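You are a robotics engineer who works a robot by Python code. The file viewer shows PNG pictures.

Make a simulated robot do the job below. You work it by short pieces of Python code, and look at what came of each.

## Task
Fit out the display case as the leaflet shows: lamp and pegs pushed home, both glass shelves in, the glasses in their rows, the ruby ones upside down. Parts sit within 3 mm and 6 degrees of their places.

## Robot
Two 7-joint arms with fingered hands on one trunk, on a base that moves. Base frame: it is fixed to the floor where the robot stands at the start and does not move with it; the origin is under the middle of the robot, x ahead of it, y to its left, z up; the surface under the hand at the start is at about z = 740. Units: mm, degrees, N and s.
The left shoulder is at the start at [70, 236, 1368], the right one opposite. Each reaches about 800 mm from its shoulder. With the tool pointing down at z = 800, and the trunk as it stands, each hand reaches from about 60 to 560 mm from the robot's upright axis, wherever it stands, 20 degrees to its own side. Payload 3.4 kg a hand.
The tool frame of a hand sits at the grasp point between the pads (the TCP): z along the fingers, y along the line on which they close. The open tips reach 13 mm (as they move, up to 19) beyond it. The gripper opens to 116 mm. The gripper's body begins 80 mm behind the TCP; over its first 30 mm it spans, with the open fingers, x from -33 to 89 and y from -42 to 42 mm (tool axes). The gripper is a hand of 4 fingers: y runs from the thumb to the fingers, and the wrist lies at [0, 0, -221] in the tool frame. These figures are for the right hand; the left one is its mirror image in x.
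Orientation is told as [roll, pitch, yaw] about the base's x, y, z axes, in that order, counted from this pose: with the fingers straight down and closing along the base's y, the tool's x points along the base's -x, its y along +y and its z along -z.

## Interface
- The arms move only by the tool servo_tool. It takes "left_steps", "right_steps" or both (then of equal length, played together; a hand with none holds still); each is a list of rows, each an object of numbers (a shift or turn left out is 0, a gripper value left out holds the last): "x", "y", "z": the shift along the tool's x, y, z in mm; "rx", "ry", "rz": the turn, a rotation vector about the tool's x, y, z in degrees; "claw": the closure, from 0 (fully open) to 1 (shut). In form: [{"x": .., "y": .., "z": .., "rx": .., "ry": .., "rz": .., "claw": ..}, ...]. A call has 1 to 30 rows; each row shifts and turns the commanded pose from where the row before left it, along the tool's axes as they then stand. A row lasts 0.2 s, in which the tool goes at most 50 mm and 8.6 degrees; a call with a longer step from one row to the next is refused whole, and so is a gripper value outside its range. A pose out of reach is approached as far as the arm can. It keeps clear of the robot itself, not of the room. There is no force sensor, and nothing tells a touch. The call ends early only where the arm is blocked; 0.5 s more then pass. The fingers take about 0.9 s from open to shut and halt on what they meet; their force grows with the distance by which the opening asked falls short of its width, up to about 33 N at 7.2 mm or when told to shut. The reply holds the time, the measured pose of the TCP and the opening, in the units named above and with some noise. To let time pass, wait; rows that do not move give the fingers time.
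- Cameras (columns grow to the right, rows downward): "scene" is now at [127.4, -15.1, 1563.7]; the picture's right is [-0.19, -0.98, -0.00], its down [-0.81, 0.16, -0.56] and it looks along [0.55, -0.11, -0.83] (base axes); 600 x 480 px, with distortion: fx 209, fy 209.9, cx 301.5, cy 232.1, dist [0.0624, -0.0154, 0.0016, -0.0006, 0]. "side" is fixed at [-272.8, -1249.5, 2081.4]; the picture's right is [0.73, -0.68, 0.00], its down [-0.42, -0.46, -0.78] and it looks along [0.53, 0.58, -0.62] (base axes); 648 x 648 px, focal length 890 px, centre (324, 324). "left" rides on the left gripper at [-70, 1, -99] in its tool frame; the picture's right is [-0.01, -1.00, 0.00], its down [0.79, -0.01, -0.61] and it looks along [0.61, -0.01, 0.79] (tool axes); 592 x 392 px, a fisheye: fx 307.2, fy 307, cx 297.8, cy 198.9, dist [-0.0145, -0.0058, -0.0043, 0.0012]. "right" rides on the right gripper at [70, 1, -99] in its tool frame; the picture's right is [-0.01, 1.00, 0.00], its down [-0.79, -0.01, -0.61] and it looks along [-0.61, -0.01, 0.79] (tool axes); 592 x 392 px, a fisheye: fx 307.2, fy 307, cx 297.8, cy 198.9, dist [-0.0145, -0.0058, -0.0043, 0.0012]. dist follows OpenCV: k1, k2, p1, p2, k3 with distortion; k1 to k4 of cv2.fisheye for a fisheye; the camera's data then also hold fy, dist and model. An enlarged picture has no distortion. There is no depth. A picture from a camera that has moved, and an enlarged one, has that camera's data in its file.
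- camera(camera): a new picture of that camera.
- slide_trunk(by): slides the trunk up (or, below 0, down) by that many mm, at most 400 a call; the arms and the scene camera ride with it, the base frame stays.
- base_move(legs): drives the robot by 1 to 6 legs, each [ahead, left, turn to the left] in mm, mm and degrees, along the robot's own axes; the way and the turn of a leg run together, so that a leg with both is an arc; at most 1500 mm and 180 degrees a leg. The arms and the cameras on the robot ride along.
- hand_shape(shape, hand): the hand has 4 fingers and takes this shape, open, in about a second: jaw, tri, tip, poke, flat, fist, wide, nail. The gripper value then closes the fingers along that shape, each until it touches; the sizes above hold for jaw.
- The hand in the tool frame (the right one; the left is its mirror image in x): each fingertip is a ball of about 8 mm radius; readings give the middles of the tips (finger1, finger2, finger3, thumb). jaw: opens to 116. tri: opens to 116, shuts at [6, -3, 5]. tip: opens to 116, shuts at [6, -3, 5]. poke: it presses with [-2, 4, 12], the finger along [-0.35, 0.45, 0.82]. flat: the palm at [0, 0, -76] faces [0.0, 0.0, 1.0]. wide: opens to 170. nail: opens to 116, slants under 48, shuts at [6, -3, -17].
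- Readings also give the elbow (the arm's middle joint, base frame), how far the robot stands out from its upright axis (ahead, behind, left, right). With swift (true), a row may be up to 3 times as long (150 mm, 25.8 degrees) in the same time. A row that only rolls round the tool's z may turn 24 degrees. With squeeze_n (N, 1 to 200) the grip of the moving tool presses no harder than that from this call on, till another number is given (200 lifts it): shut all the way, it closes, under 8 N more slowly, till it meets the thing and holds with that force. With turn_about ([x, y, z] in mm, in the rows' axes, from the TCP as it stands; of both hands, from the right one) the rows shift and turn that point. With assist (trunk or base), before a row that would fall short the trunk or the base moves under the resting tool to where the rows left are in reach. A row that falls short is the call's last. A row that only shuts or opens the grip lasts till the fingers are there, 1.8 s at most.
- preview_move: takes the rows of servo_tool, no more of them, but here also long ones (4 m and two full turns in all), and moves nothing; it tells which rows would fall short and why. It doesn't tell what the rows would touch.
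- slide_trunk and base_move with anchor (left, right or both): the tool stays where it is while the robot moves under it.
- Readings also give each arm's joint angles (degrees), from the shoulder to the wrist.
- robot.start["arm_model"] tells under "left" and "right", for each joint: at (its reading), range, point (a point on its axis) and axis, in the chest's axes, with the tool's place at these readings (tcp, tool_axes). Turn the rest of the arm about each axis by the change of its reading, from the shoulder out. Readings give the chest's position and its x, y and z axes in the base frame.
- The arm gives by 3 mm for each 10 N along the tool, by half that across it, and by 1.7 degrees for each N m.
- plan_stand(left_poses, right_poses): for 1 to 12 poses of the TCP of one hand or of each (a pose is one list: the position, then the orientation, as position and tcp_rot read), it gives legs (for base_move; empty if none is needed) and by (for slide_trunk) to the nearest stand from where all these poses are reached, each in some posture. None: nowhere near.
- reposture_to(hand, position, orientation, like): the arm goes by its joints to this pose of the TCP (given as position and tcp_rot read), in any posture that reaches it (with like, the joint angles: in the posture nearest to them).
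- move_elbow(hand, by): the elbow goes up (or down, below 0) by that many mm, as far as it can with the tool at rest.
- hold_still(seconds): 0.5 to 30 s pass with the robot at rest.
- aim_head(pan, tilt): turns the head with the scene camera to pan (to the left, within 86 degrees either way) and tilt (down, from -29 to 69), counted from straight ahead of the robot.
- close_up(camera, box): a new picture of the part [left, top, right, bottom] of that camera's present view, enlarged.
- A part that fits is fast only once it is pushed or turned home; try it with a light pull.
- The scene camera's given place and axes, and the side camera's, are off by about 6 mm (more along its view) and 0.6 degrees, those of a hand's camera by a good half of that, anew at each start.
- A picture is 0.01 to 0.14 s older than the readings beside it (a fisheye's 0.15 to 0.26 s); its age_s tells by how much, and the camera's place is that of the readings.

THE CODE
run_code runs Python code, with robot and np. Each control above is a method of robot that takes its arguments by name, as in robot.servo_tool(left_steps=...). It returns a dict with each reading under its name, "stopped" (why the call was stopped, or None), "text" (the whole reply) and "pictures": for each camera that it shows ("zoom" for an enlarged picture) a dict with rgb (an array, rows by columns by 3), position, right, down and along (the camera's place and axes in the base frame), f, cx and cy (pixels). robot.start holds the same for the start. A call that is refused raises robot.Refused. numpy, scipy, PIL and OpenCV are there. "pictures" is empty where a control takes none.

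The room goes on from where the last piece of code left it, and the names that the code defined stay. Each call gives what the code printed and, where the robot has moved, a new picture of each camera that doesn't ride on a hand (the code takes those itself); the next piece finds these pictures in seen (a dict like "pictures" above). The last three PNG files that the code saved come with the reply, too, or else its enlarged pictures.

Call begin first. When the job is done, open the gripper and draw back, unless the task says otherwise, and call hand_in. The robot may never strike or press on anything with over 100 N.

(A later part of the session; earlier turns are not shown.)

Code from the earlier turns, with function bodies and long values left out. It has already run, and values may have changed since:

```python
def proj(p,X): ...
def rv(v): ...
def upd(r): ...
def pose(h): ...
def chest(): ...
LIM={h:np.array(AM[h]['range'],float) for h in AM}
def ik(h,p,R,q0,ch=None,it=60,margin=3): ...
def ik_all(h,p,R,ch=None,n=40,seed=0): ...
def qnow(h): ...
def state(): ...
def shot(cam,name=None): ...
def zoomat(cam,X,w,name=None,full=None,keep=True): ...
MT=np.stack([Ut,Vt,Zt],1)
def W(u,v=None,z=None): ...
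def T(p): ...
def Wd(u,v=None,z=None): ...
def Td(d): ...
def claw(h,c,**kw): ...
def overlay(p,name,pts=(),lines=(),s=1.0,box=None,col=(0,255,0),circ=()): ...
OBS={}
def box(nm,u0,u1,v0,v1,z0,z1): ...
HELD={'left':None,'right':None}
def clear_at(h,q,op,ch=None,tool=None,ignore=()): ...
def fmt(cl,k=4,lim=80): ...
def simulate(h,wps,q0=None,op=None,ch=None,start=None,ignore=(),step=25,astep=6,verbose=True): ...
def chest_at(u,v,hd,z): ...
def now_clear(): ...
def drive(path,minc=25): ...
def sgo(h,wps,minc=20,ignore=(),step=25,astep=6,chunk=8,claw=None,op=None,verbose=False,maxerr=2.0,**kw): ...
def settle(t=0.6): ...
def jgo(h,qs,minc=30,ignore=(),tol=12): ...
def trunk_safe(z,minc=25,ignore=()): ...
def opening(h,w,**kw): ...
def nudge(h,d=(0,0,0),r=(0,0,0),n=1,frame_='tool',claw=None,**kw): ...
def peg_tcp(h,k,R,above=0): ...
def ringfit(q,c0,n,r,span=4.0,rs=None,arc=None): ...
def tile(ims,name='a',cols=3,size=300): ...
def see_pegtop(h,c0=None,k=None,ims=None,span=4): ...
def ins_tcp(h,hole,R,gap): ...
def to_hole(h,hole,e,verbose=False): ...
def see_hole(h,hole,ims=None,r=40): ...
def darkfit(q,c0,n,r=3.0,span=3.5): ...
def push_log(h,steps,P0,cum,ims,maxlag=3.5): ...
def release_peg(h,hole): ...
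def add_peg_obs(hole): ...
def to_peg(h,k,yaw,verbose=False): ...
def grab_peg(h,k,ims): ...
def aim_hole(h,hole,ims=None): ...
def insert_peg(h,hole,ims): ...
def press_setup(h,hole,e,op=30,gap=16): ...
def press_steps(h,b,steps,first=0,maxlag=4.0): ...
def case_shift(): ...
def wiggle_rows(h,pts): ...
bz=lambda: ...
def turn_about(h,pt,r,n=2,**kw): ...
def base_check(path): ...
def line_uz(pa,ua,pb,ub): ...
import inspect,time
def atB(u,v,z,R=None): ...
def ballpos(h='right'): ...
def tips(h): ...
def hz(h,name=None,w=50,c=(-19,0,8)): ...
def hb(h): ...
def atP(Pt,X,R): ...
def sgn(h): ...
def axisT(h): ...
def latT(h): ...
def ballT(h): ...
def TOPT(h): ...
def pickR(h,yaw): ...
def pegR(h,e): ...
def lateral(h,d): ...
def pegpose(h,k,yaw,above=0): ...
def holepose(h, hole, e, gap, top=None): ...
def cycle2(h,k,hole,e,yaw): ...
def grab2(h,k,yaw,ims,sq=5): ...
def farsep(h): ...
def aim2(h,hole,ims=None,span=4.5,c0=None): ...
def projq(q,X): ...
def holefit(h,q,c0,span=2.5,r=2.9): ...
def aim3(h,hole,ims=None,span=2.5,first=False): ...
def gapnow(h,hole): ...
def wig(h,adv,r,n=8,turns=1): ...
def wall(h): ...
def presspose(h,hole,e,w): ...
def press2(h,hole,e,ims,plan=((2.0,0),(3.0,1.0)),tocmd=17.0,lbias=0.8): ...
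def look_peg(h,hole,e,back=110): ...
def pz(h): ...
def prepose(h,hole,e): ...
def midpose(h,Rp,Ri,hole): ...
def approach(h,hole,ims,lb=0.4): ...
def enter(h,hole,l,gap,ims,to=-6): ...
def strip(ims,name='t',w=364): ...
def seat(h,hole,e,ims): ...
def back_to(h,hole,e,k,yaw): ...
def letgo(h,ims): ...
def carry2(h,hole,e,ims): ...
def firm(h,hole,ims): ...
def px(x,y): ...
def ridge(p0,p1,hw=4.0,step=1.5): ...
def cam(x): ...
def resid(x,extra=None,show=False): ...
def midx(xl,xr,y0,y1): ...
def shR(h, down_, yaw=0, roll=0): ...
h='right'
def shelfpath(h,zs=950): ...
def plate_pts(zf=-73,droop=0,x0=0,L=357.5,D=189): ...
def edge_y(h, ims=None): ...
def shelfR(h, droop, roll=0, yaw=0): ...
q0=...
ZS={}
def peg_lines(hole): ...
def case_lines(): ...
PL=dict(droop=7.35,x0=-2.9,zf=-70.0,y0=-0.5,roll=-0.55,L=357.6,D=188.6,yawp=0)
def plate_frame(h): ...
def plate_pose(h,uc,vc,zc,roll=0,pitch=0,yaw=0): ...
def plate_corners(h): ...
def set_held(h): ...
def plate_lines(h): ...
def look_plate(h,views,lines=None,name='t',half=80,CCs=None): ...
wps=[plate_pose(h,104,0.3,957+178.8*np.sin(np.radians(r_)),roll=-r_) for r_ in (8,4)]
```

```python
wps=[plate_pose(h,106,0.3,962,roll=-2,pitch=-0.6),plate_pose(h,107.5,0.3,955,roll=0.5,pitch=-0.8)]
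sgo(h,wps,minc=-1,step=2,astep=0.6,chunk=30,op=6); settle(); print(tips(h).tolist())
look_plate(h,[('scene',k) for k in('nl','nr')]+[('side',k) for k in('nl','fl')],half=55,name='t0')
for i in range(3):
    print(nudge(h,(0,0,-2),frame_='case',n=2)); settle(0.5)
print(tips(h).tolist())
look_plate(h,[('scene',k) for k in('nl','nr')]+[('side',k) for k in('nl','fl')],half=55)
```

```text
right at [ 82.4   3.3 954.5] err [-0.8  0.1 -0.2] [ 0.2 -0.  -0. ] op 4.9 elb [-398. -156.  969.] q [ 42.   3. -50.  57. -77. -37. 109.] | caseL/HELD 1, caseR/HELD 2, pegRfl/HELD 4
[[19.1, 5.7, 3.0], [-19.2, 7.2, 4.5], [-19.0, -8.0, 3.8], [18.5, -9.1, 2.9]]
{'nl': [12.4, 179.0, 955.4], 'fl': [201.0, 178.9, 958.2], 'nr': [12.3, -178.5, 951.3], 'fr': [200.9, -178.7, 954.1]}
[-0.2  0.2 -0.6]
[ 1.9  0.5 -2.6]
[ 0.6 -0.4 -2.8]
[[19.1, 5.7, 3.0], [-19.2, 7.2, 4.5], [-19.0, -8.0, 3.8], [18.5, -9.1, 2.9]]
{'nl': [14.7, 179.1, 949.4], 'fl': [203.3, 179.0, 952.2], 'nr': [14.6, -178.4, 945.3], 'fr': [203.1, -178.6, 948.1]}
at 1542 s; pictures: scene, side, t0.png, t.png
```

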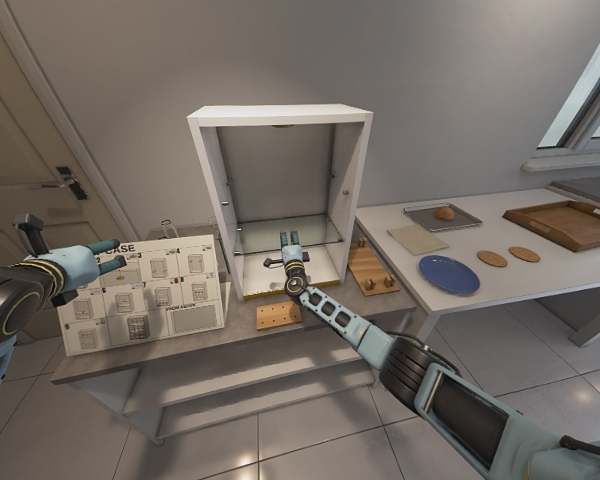

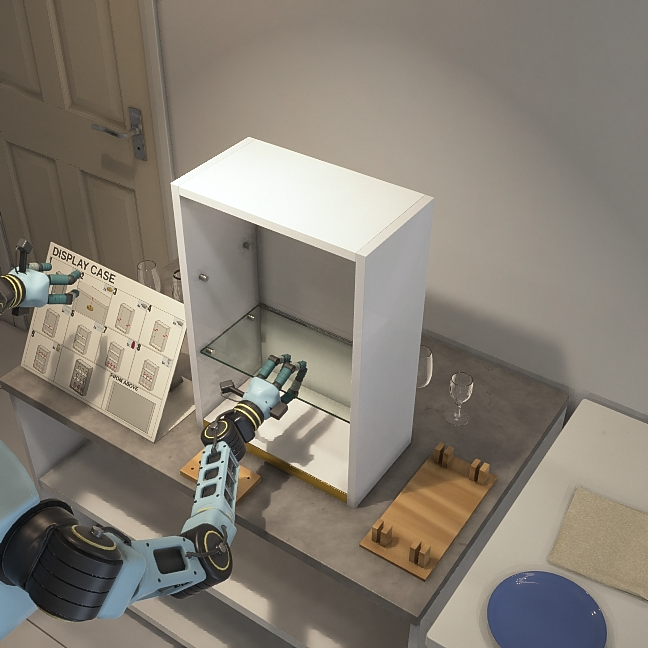

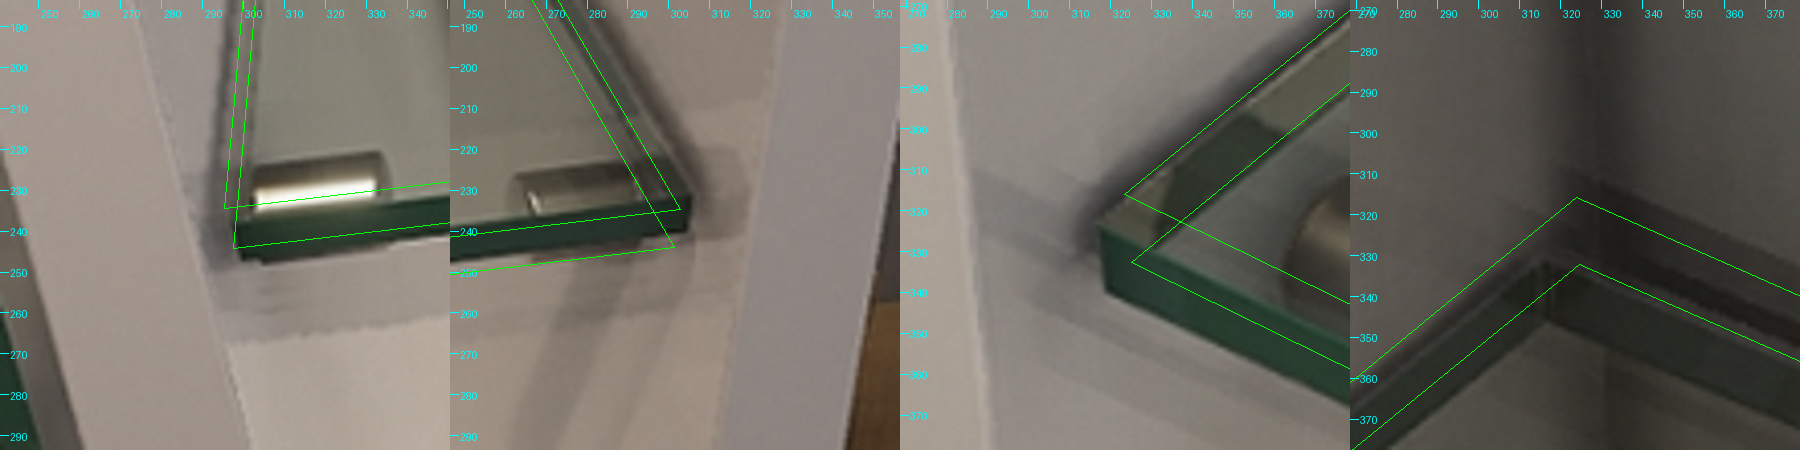

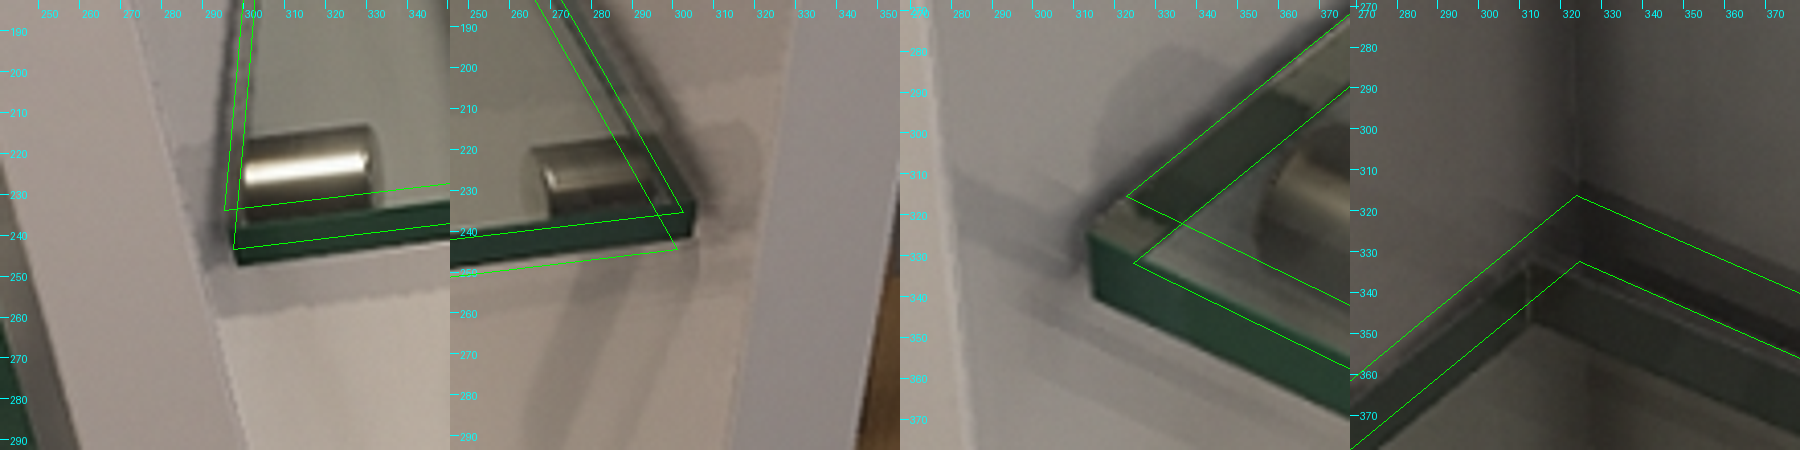

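```python
def nominal(zb,ub=203.9,L=357.6,D=188.6,t=6):
    cs=[(ub-D,L/2),(ub,L/2),(ub,-L/2),(ub-D,-L/2),(ub-D,L/2)]
    lines=[np.vstack([np.linspace(W(*cs[i],z),W(*cs[i+1],z),12) for i in range(4)]) for z in (zb,zb+t)]
    CC={k:W(*c,zb+t/2) for k,c in zip(('nl','fl','fr','nr'),cs)}
    return lines,CC
print(nudge(h,(0,0,-1.2),frame_='case',n=2))
claw(h,1,squeeze_n=10); opening(h,8); opening(h,14); opening(h,30); settle(); print(tips(h).tolist())
HELD[h]=None
LN1,CN1=nominal(944.7)
look_plate(h,[('scene',k) for k in('nl','nr')]+[('side',k) for k in('nl','fl')],half=45,lines=LN1,CCs=CN1)
p=shot(h,'r0')
```

```text
[-2.2  1.1 -0.3]
[[18.8, 23.3, 4.3], [-19.0, 22.7, 3.6], [-18.2, -22.4, 5.6], [19.3, -22.3, 5.0]]
{'nl': [15.3, 178.8, 947.7], 'fl': [203.9, 178.8, 947.7], 'fr': [203.9, -178.8, 947.7], 'nr': [15.3, -178.8, 947.7]}
at 1548 s; pictures: scene, side, t.png, r0.png
```

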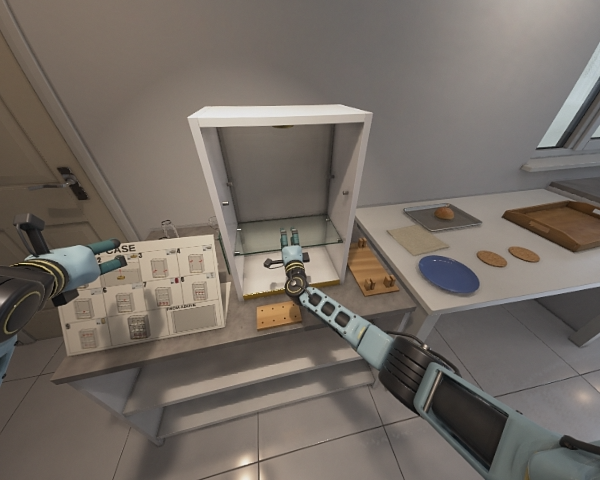

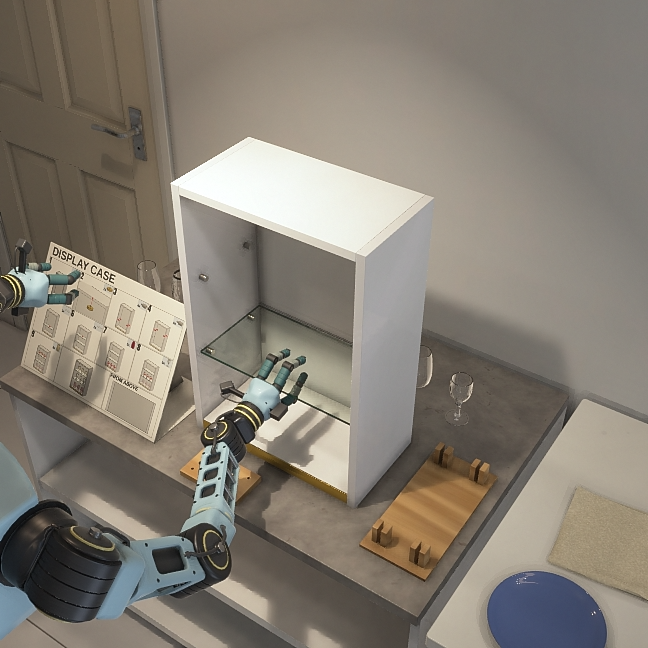

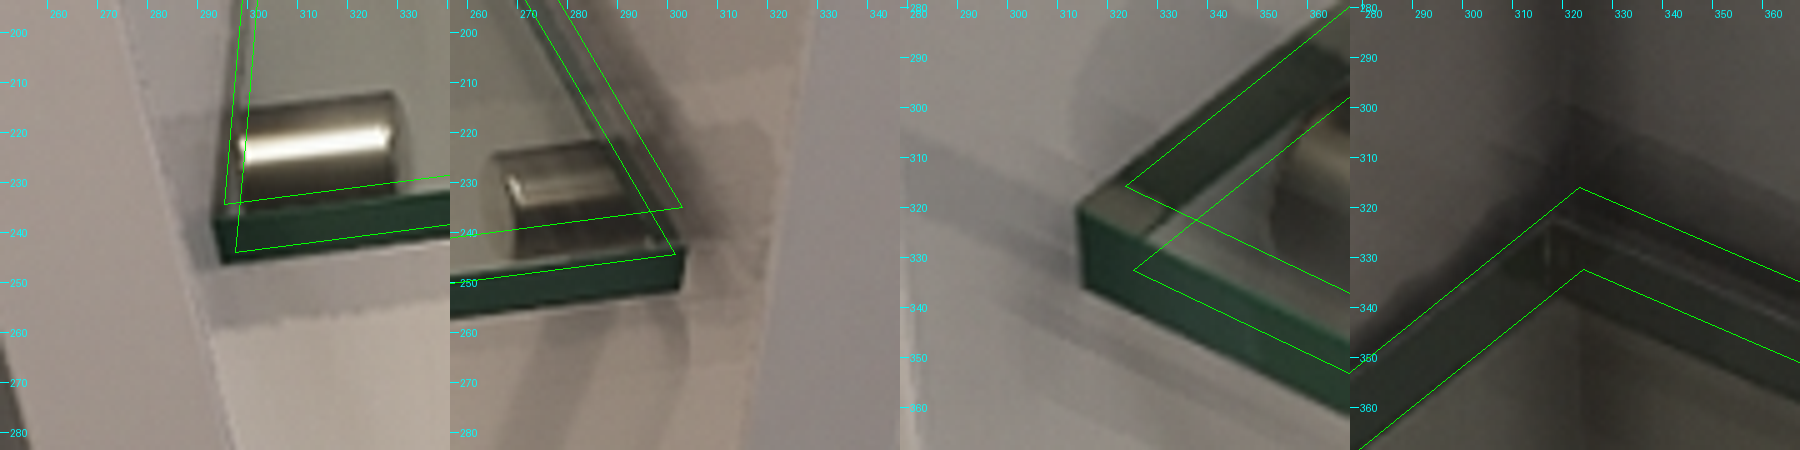

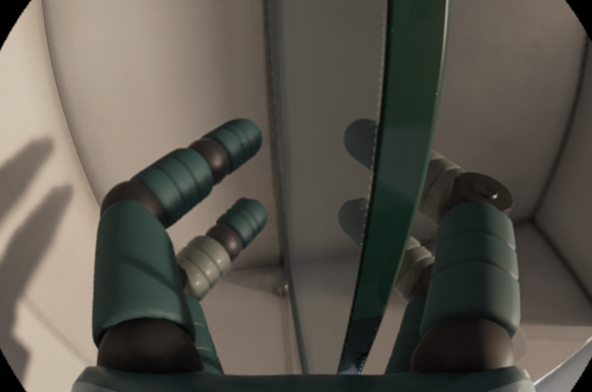

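```python
opening(h,12,squeeze_n=20); claw(h,1,squeeze_n=20); settle(); print(tips(h).tolist())
print(nudge(h,(0,0,1.2),frame_='case',n=2))
print(nudge(h,(3.8,-1.2,0),r=(0,0,0.6),frame_='case',n=5)); settle()
look_plate(h,[('scene',k) for k in('nl','nr')]+[('side',k) for k in('nl','fl')],half=45,lines=LN1,CCs=CN1)
```

```text
[[19.4, 6.8, 4.5], [-19.0, 6.7, 3.5], [-19.4, -7.8, 3.6], [18.9, -9.0, 4.2]]
[ 0.1 -0.   0.4]
[ 3.9 -0.8  0. ]
{'nl': [15.3, 178.8, 947.7], 'fl': [203.9, 178.8, 947.7], 'fr': [203.9, -178.8, 947.7], 'nr': [15.3, -178.8, 947.7]}
at 1554 s; pictures: scene, side, t.png
```

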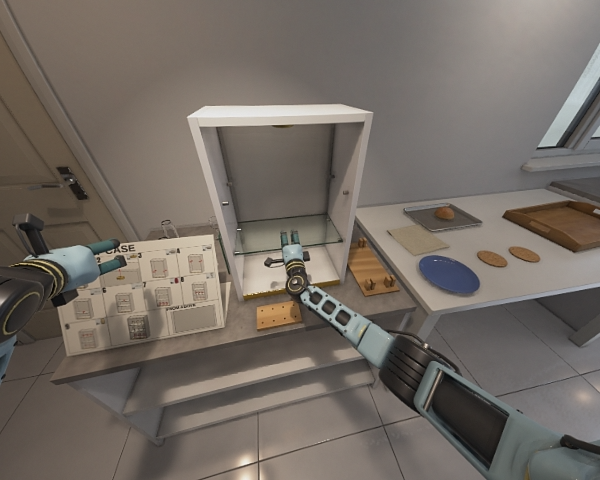

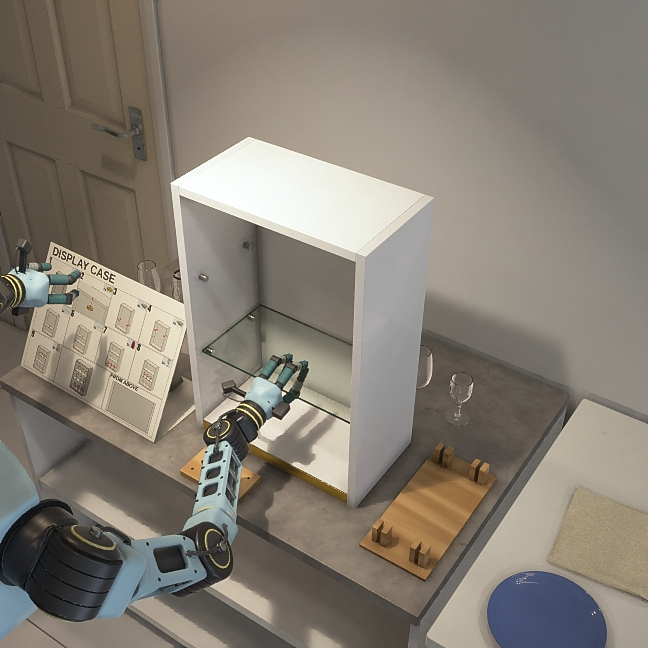

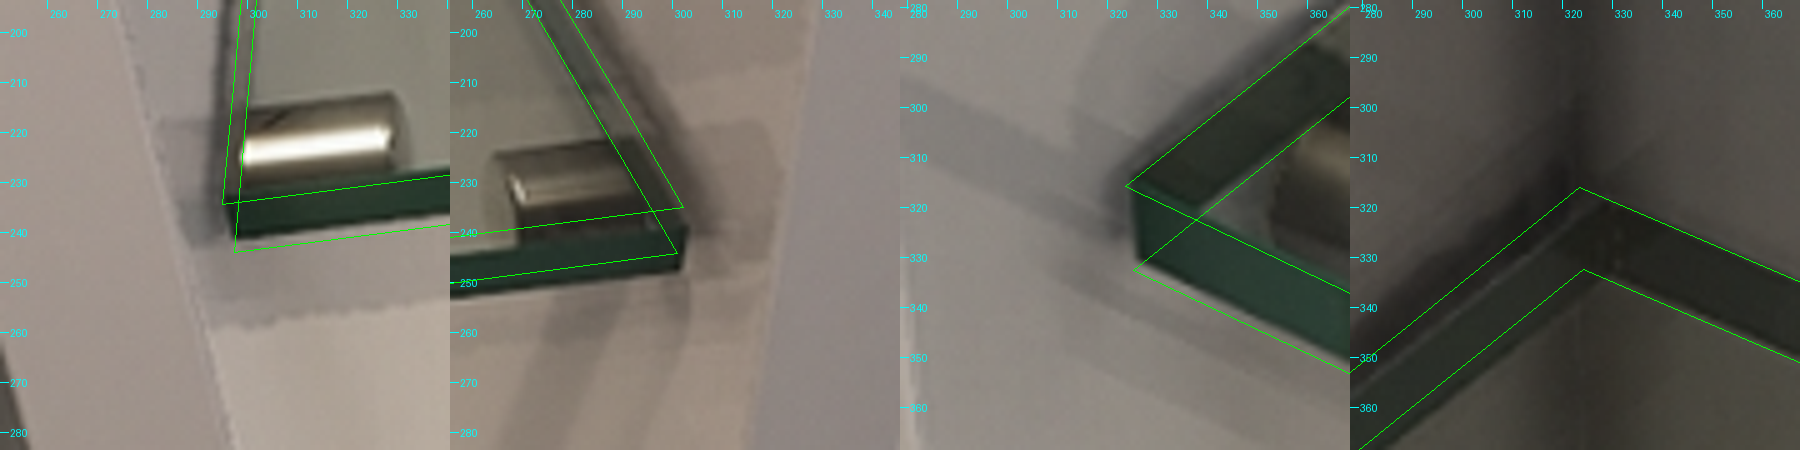

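```python
print(nudge(h,(0.6,0,0),r=(0,0,0.9),frame_='case',n=4)); settle()
look_plate(h,[('scene',k) for k in('nl','nr')]+[('side',k) for k in('nl','fl')],half=45,lines=LN1,CCs=CN1)
```

```text
[0.6 0.2 0. ]
{'nl': [15.3, 178.8, 947.7], 'fl': [203.9, 178.8, 947.7], 'fr': [203.9, -178.8, 947.7], 'nr': [15.3, -178.8, 947.7]}
at 1556 s; pictures: scene, side, t.png
```

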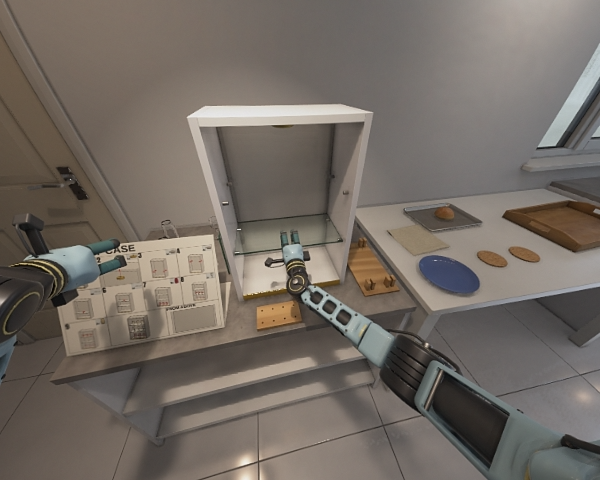

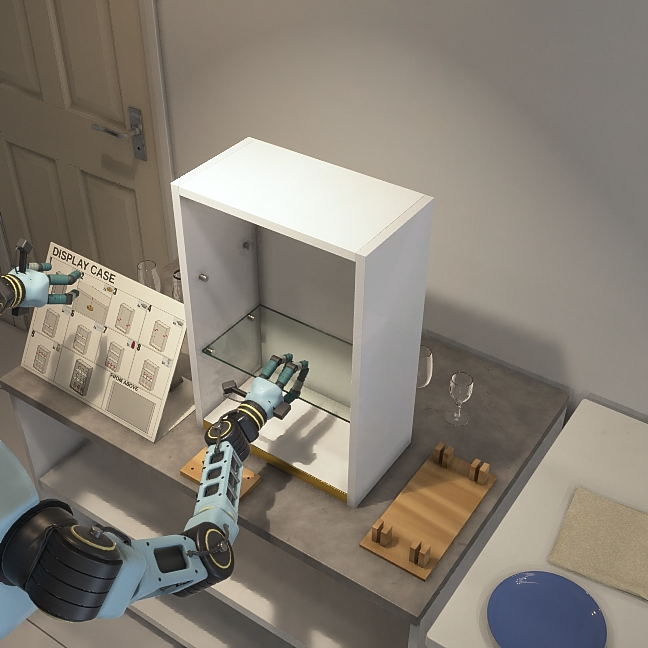

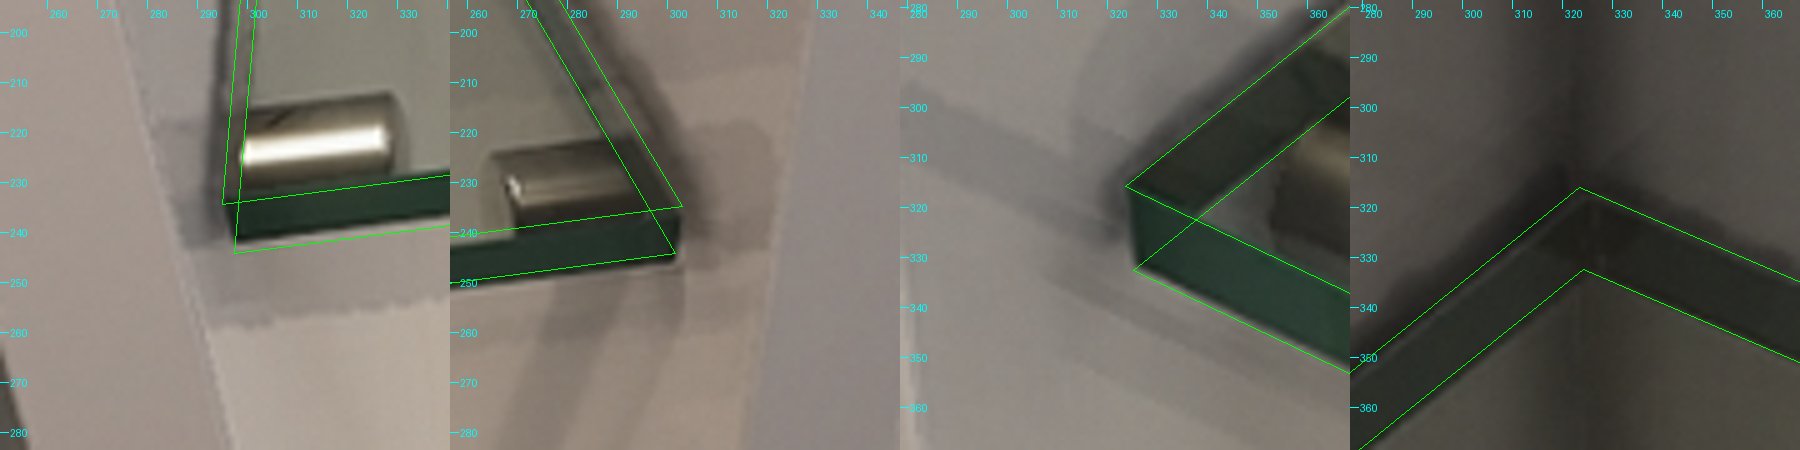

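```python
nudge(h,(0,0,-0.6),r=(0,0,-0.4),frame_='case',n=2)
claw(h,1,squeeze_n=6); opening(h,8); opening(h,14); opening(h,44); settle()
box('shelf1',15.3,203.9,-178.8,178.8,944.7,950.7)
P,Rn=pose(h)
sgo(h,[(P+Wd(-60,0,0),shR(h,-4)),(W(-70,0,948),shR(h,0))],minc=5,step=8,ignore=('shelf1',)); settle()
look_plate(h,[('scene',k) for k in('nl','nr')]+[('side',k) for k in('nl','fl')],half=45,lines=LN1,CCs=CN1)
print(case_shift())
```

```text
right at [-68.   -0.4 947.9] err [ 2.  -0.4 -0.1] [ 0.2 -0.3  0.3] op 43.5 elb [-503. -222.  908.] q [ 17.  18. -48. 104. -55. -49.  75.] | 
{'nl': [15.3, 178.8, 947.7], 'fl': [203.9, 178.8, 947.7], 'fr': [203.9, -178.8, 947.7], 'nr': [15.3, -178.8, 947.7]}
[(0, 0, 1.0), (0, 0, 0.99), (0, 0, 0.99), (0, 0, 1.0)]
at 1567 s; pictures: scene, side, t.png
```

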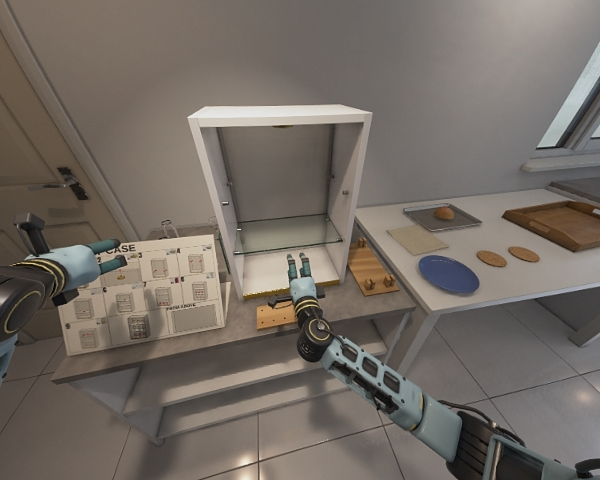

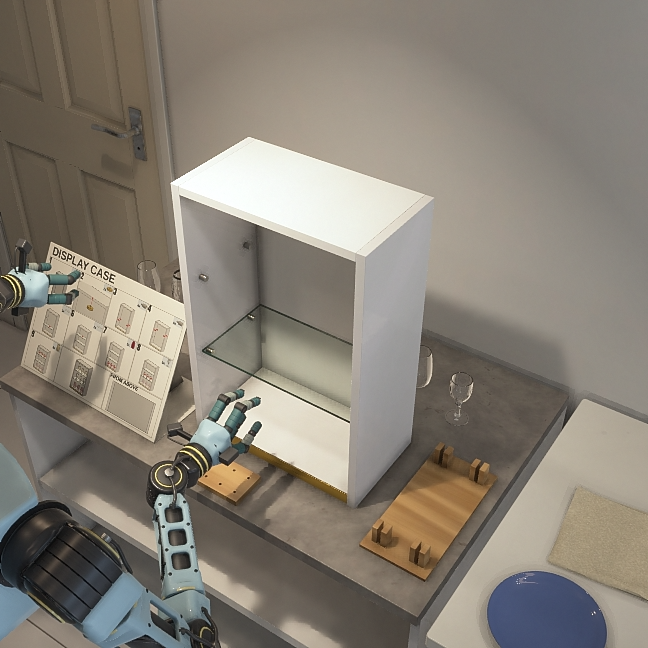

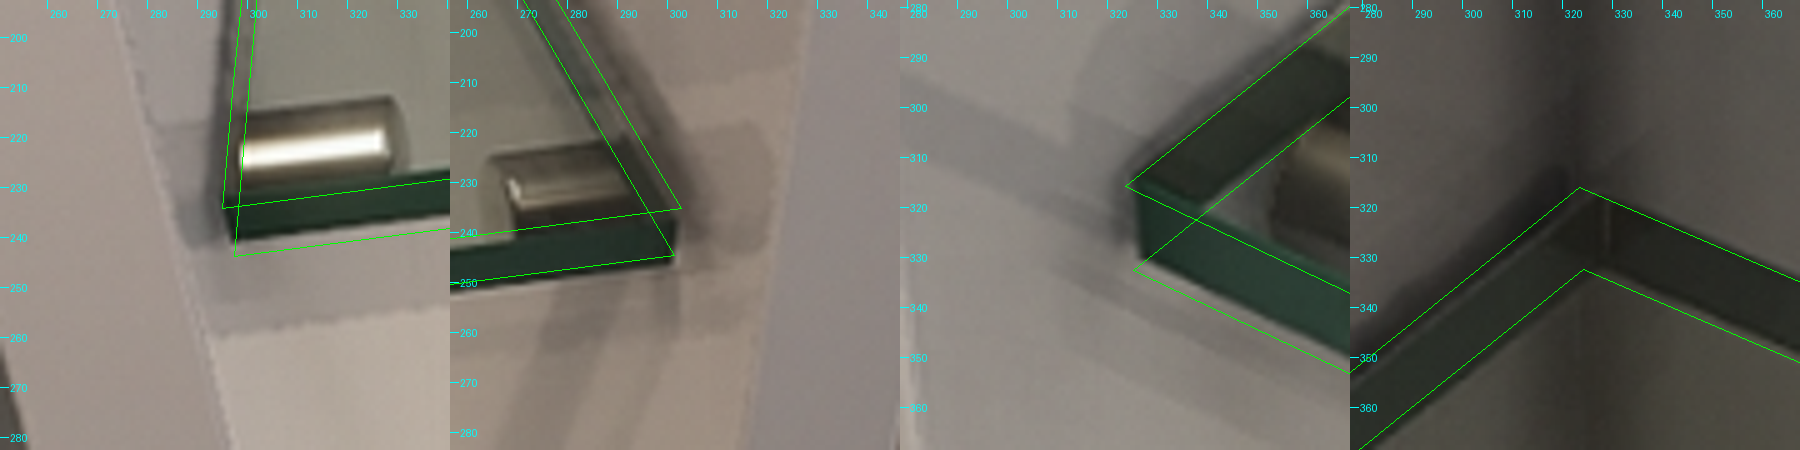

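```python
print(OBS['leaf'],OBS['leafstand'],OBS['shelfB'])
res=[]; t0=time.time()
for hh,hd in (('right',90),('right',82),('right',100),('left',-90),('left',-82),('left',-100)):
    bu=-140-28-(263*abs(np.cos(np.radians(hd)))+230*abs(np.sin(np.radians(hd))))
    for sv in (300,380,460):
        bv=sv-66*np.sin(np.radians(hd))+sgn(hh)*235*np.cos(np.radians(hd))
        for cz in (1150,1250):
            ch=chest_at(bu,bv,hd,cz)
            P=W(324.5,244.5,858); Rr=shR(hh,90,yaw=90*sgn(hh))
            sols=ik_all(hh,P,Rr,ch,n=25)
            for s in sols:
                q=s if np.ndim(s)==1 and len(s)==7 else s[0]
                c=clear_at(hh,q,30,ch,(P,Rr),('shelfB','wine1','amberB','ruby3','table'))
                mg=np.minimum(q-LIM[hh][:,0],LIM[hh][:,1]-q).min()
                res.append((min([v[0] for v in c.values()]+[99]),mg,hh,(round(bu),round(bv),hd,cz),np.round(q),fmt(c)))
print(time.time()-t0,len(res),Td(shR('right',90,yaw=90)[:,0]))
res.sort(key=lambda r:-min(r[0],50)-min(r[1],20)*2)
for hh in ('right','left'):
    for r in [r for r in res if r[2]==hh and r[4][5]<0][:8]: print(round(r[0]),round(r[1]),*r[2:])
```

```text
(array([-13.1, 447. , 875.5]), array([  4., 213., 155.]), array([[-0.9, -0. ,  0.5],
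       [ 0. , -1. , -0. ],
       [ 0.5,  0. ,  0.9]])) (array([ 42.5, 447.5, 821. ]), array([ 62.5, 192.5,  79. ]), array([[1., 0., 0.],
       [0., 1., 0.],
       [0., 0., 1.]])) (array([325.5, 244.5, 837. ]), array([182.5,   6.5,  95. ]), array([[1., 0., 0.],
       [0., 1., 0.],
       [0., 0., 1.]]))
14.486366987228394 439 [-1.  0.  0.]
37 43 right (-398, 234, 90, 1150) [ 119.   61.   96.   74. -114.  -64. -129.] caseL/cam 37, caseB/cam 37, shelf1/cam 62
37 36 right (-398, 234, 90, 1150) [ 134.   62.   92.   74. -126.  -59. -125.] caseL/cam 37, caseB/cam 37, shelf1/cam 62
37 23 right (-398, 234, 90, 1250) [  98.   71.  124.   64. -114.  -55. -126.] caseL/cam 37, caseB/cam 37, shelf1/cam 62
37 21 right (-398, 234, 90, 1250) [  91.   69.  126.   64. -109.  -57. -127.] caseL/cam 37, caseB/cam 37, shelf1/cam 62
37 36 right (-398, 314, 90, 1150) [ 121.   72.   88.   68. -110.  -69. -136.] caseL/cam 37, caseB/cam 37, shelf1/cam 62
37 26 right (-398, 314, 90, 1150) [ 144.   71.   76.   68. -122.  -63. -133.] caseL/cam 37, caseB/cam 37, shelf1/cam 62
37 25 right (-398, 314, 90, 1250) [ 101.   83.  122.   57. -118.  -56. -131.] caseL/cam 37, caseB/cam 37, shelf1/cam 62
37 27 right (-398, 314, 90, 1250) [ -39.   96.  -90.   57. -128.  -53. -128.] caseL/cam 37, caseB/cam 37, shelf1/cam 62
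35 30 left (-398, 446, -90, 1250) [-27.  56.  45.  59.  58. -85. -50.] caseL/cam 35, caseB/cam 35, leaf/elbow 39, shelf1/cam 61
35 24 left (-398, 526, -90, 1150) [-42.  80.  40.  57.  85. -84. -39.] caseL/cam 35, caseB/cam 35, leaf/elbow 41, shelf1/cam 61
35 39 left (-398, 526, -90, 1250) [ -3.  71.   2.  44.  77. -76. -45.] caseL/cam 35, caseB/cam 35, shelf1/cam 61
35 41 left (-432, 413, -82, 1250) [ -7.  73.   2.  44.  81. -74. -54.] caseL/cam 35, caseB/cam 35, shelf1/cam 61
35 32 left (-432, 333, -82, 1250) [-26.  59.  43.  53.  61. -83. -61.] caseL/forearm 35, caseB/forearm 35, leaf/elbow 47, shelf1/cam 61
32 26 left (-398, 366, -90, 1250) [-40.  48.  59.  65.  58. -86. -57.] leaf/elbow 32, caseL/cam 35, caseB/cam 35, shelf1/cam 61
35 17 left (-432, 493, -82, 1150) [ 104.   79. -130.   42.  112.  -75.  -49.] caseL/cam 35, caseB/cam 35, shelf1/cam 61, leaf/elbow 68
35 16 left (-432, 333, -82, 1250) [-50.  72.  34.  53.  91. -69. -58.] caseL/cam 35, caseB/cam 35, shelf1/cam 61, pegLbu/forearm 73
at 1567 s; pictures: none, as the robot has not moved
```

```python
hl='left'; SB=(-400,520,-90); RB=shR(hl,90,yaw=-90); print(Td(RB[:,0]))
ign=('shelfB','table')
ch1=chest_at(*SB,1430); ch0=chest_at(*SB,1250)
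qp,e=ik(hl,W(324.5,244.5,858),RB,np.array([-3,71,2,44,77,-76,-45.]),ch0); print('pick',np.round(qp),e,fmt(clear_at(hl,qp,30,ch0,None,ign)))
print('raised trunk:')
r=simulate(hl,[(W(324.5,244.5,1100),RB),(W(324.5,320,1160),RB)],q0=qp,start=(W(324.5,244.5,1038),RB),ch=ch1,op=30)
qh,e=ik(hl,W(324.5,320,1160),RB,qp,ch1); print(np.round(qh),e)
ch2=chest_at(-820,520,-90,1430)
r=simulate(hl,[(W(-250,320,1160),RB),(W(-400,120,1160),RB),(W(-520,0,1160),RB)],q0=qh,start=(W(-95.5,320,1160),RB),ch=ch2,op=8)
```

```text
[ 1.  0. -0.]
pick [ -5.  71.   4.  44.  78. -75. -45.] 0.02690266399195866 amberB/dist 19, caseL/cam 35, caseB/cam 35, wine1/dist 43
raised trunk:
  sim [ 324.5  244.5 1100. ] ikerr 0.0 dq 9 [-28.  77.  26.  54.  82. -81. -41.] elb [ 106.  451. 1374.] | caseL/cam 35, caseB/cam 35, caseT/forearm 57
  sim [ 324.5  320.  1160. ] ikerr 0.0 dq 16 [-48.  63.  66.  70.  68. -97. -45.] elb [  93.  516. 1353.] | caseL/cam 51, caseB/cam 51, caseT/forearm 73
[-53.  64.  67.  70.  71. -95. -44.] 0.0022773046607409155
  sim [-250.  320. 1160.] ikerr 0.0 dq 8 [ -56.   44.   69.  115.   70. -103.  -19.] elb [-374.  592. 1323.] | 
  sim [-400.  120. 1160.] ikerr 0.0 dq 8 [-43.  95.  32. 110.  90. -78.  23.] elb [-312.  405. 1442.] | 
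  sim [-520.    0. 1160.] ikerr 0.0 dq 8 [-63. 136.  41.  88. 113. -64.  30.] elb [-406.  254. 1507.] |
at 1567 s; pictures: none, as the robot has not moved
```

```python
drive([(-800,90,-3)])
jgo('right',[np.array([16,33,7,138,14,-92,116.])])
trunk_safe(1425)
drive([(-820,330,-40),(-820,520,-90)])
h='left'
ch1=chest_at(*SB,chest()[0][2])
qh,e=ik(h,W(324.5,330,1100),RB,np.array([-15,72,15,54,80,-80,-43.]),ch1); print(np.round(qh),e)
opening(h,34,squeeze_n=33)
q0=qnow(h); jgo(h,[q0+(qh-q0)*0.5,qh])
state(); now_clear()
```

```text
base path: shelf1/rtip 77, pegboard/rknuckle 133, table/rknuckle 144
base None [-797.    90.7   -3.1]
joint path: pegboard/dist 178, table/dist 181, caseR/tip 189, shelf1/tip 200 lowest tcp 949
right None [-298.9 -286.  1094.6] [ 13.  73.  -2. 138.  30. -77. 150.] dq [-3. 40. -9.  0. 16. 15. 34.]
Traceback (most recent call last):
  File "code230", line 2, in <module>
    jgo('right',[np.array([16,33,7,138,14,-92,116.])])
    ~~~^^^^^^^^^^^^^^^^^^^^^^^^^^^^^^^^^^^^^^^^^^^^^^^
  File "code46", line 9, in jgo
    if r['stopped'] or np.abs(qnow(h)-q).max()>tol*3: raise RuntimeError('other posture')
                                                      ^^^^^^^^^^^^^^^^^^^^^^^^^^^^^^^^^^^
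RuntimeError: other posture
at 1572 s; pictures: scene, side
```

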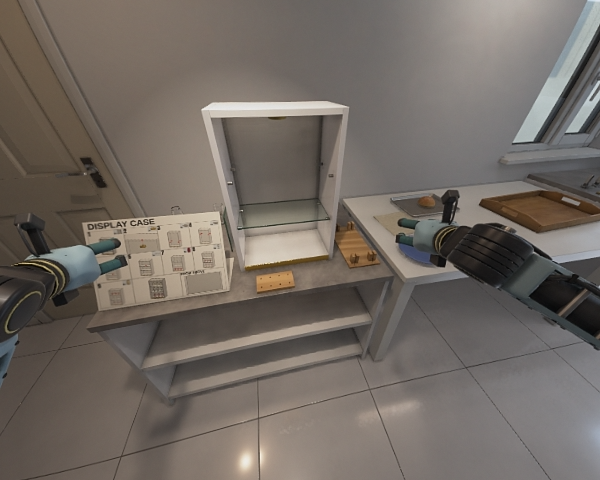

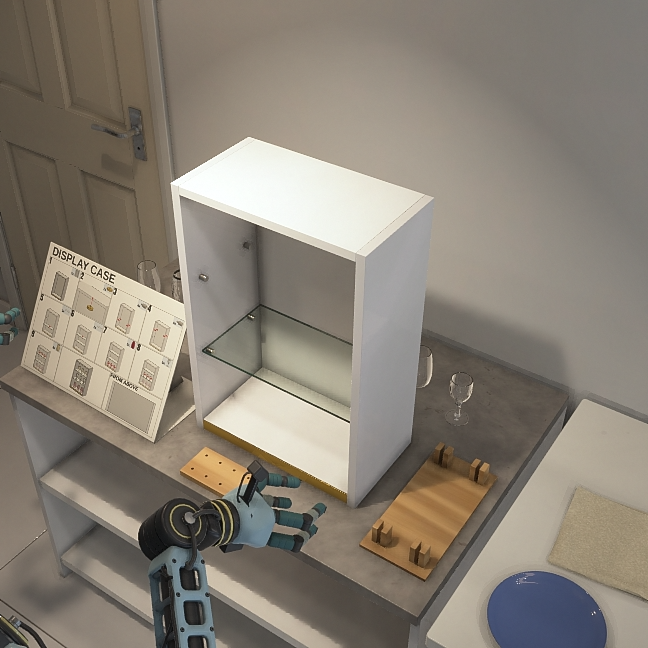

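```python
upd(robot.move_elbow(hand='right',by=-150)); print(np.round(qnow('right')))
trunk_safe(1425)
drive([(-760,330,-35)])
upd(robot.aim_head(pan=-85,tilt=30)); settle()
p=shot('scene')
L=[]
for u in (-1000,-1250,-1500,-1750): L.append(np.array([W(u,v,0) for v in np.linspace(-1000,700,30)]))
for v in (-500,0,500): L.append(np.array([W(u,v,0) for u in np.linspace(-1750,-1000,20)]))
overlay(p,'s0',lines=L,s=1.6); state()
```

```text
[ 16.  32.   7. 138.  13. -92. 115.]
trunk: 
chest z 1423.4
base path: 
base None [-761.8  335.   -34.4]
t 1583.8; robot x, y, heading [-298.8, -110.9, -21.8]; chest position [-297.3, -116.0, 1423.4]; trunk travel left (down, up) [-931.0, 9.0]; stands out [558.0, 263.0, 491.0, 451.0]; head pan, tilt [-85.1, 30.1]; 
left [318.9, 14.5, 1366.2] [-0.1, -65.1, -7.1] 50.4 jaw elbow [4.6, 212.6, 1235.8] [17.2, 40.6, 5.1, 136.5, 18.6, -90.0, 122.3]
right [50.1, -634.8, 1361.5] [0.7, 64.8, 143.8] 44.0 jaw elbow [-290.8, -528.0, 1206.8] [16.4, 31.1, 7.5, 138.1, 13.0, -92.5, 114.2]
at 1584 s; pictures: scene, side, s0.png
```

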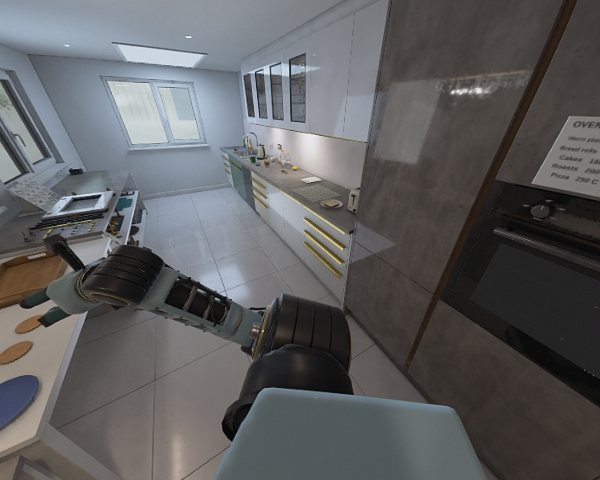

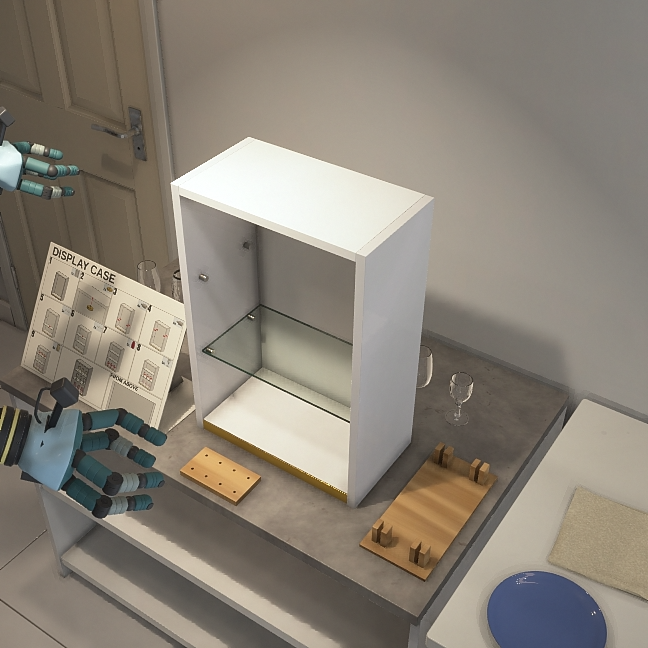

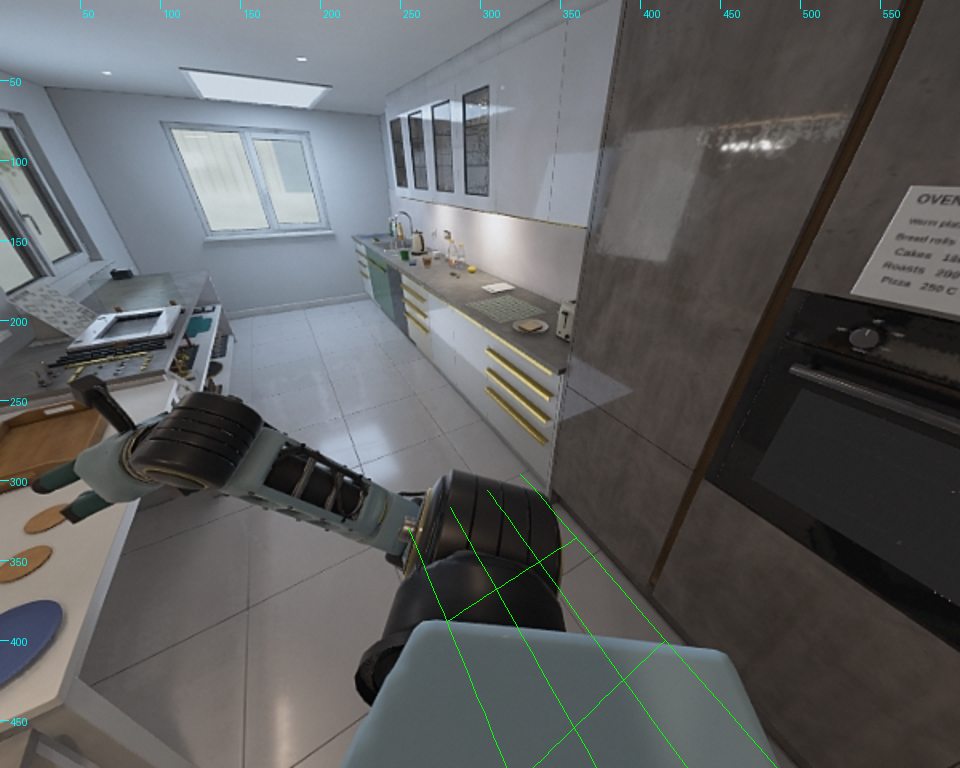

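```python
box('kitchen',-2400,-1650,-4000,1500,0,2400)
drive([(-850,520,-90)])
h='left'
ch1=chest_at(*SB,chest()[0][2])
qh,e=ik(h,W(324.5,330,1100),RB,np.array([-15,72,15,54,80,-80,-43.]),ch1); print(np.round(qh),e)
opening(h,34,squeeze_n=33)
q0=qnow(h); jgo(h,[q0+(qh-q0)*0.5,qh])
upd(robot.aim_head(pan=75,tilt=40)); settle()
state(); now_clear()
```

```text
base path: 
base None [-848.8  518.7  -90.2]
[-50.  62.  59.  67.  71. -88. -46.] 0.03328793037740307
joint path: caseL/knuckle 119, caseT/wrist 129, pegLfu/knuckle 153, leaf/tip 177 lowest tcp 1085
left None [-273.1  115.6 1121.8] [-15.  50.  32. 102.  44. -89.  38.] dq [ 1. -1. -0. -0. -1. -0. -1.]
left None [-127.4  320.1 1101.7] [-46.  61.  58.  67.  69. -90. -46.] dq [ 4. -1. -1. -0. -3. -2. -1.]
t 1597.5; robot x, y, heading [-423.9, 49.3, -77.6]; chest position [-423.4, 46.3, 1424.1]; trunk travel left (down, up) [-931.0, 9.0]; stands out [551.0, 263.0, 776.0, 449.0]; head pan, tilt [75.0, 39.9]; 
left [323.6, 13.6, 1101.3] [-0.2, -0.2, -167.8] 34.8 jaw elbow [47.6, 149.4, 1333.1] [-46.1, 60.9, 58.2, 67.0, 68.7, -89.8, -46.3]
right [-657.1, -532.9, 1360.6] [0.9, 64.8, 88.1] 44.0 jaw elbow [-762.9, -193.0, 1209.7] [16.5, 31.1, 7.4, 137.9, 13.0, -92.4, 114.2]
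left caseL/knuckle 118, caseT/wrist 126, pegLfu/knuckle 152, leaf/tip 178
right
at 1597 s; pictures: scene, side
```

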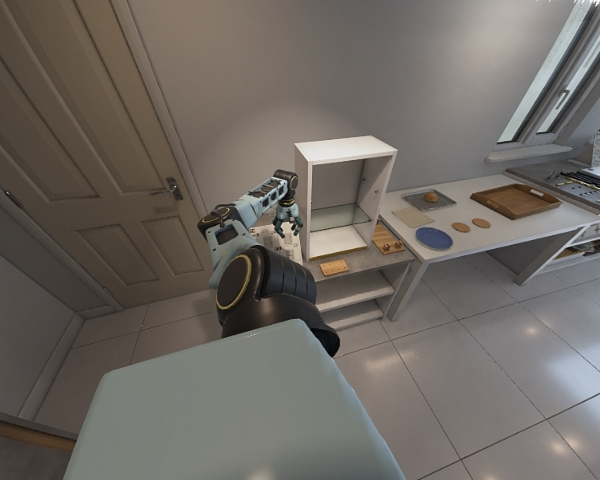

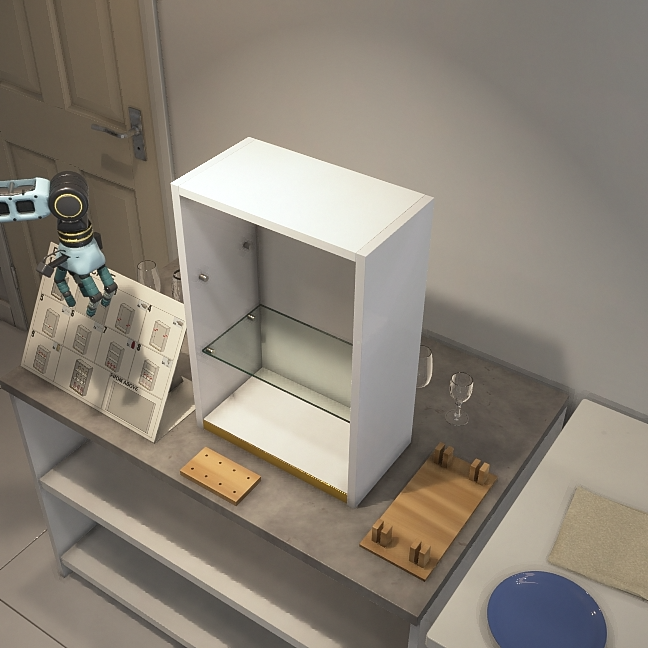

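```python
drive([(-600,525,-90),(-405,525,-90)])
upd(robot.aim_head(pan=80,tilt=42)); settle()
state(); now_clear()
p=shot(h,'r0')
```

```text
base path: table/BASE 30, caseL/lknuckle 69, caseB/lknuckle 76, leaf/ltip 77, caseT/lwrist 81, pegLfu/lknuckle 89
base None [-600.   524.2  -90.1]
base None [-408.   522.2  -90.2]
t 1604.3; robot x, y, heading [5.4, 149.2, -77.6]; chest position [9.9, 149.5, 1424.2]; trunk travel left (down, up) [-931.0, 9.0]; stands out [551.0, 263.0, 776.0, 449.0]; head pan, tilt [80.0, 41.9]; 
left [756.1, 117.2, 1099.8] [-0.2, -0.2, -167.7] 34.8 jaw elbow [478.3, 252.8, 1334.9] [-46.1, 60.9, 58.1, 66.9, 68.7, -89.7, -46.3]
right [-224.9, -428.8, 1361.0] [1.0, 64.7, 88.1] 44.0 jaw elbow [-329.0, -90.4, 1209.6] [16.5, 31.1, 7.3, 137.9, 13.0, -92.4, 114.2]
left caseL/knuckle 101, caseB/knuckle 101, caseT/wrist 113, pegLbu/knuckle 147
right
at 1604 s; pictures: scene, side, r0.png
```

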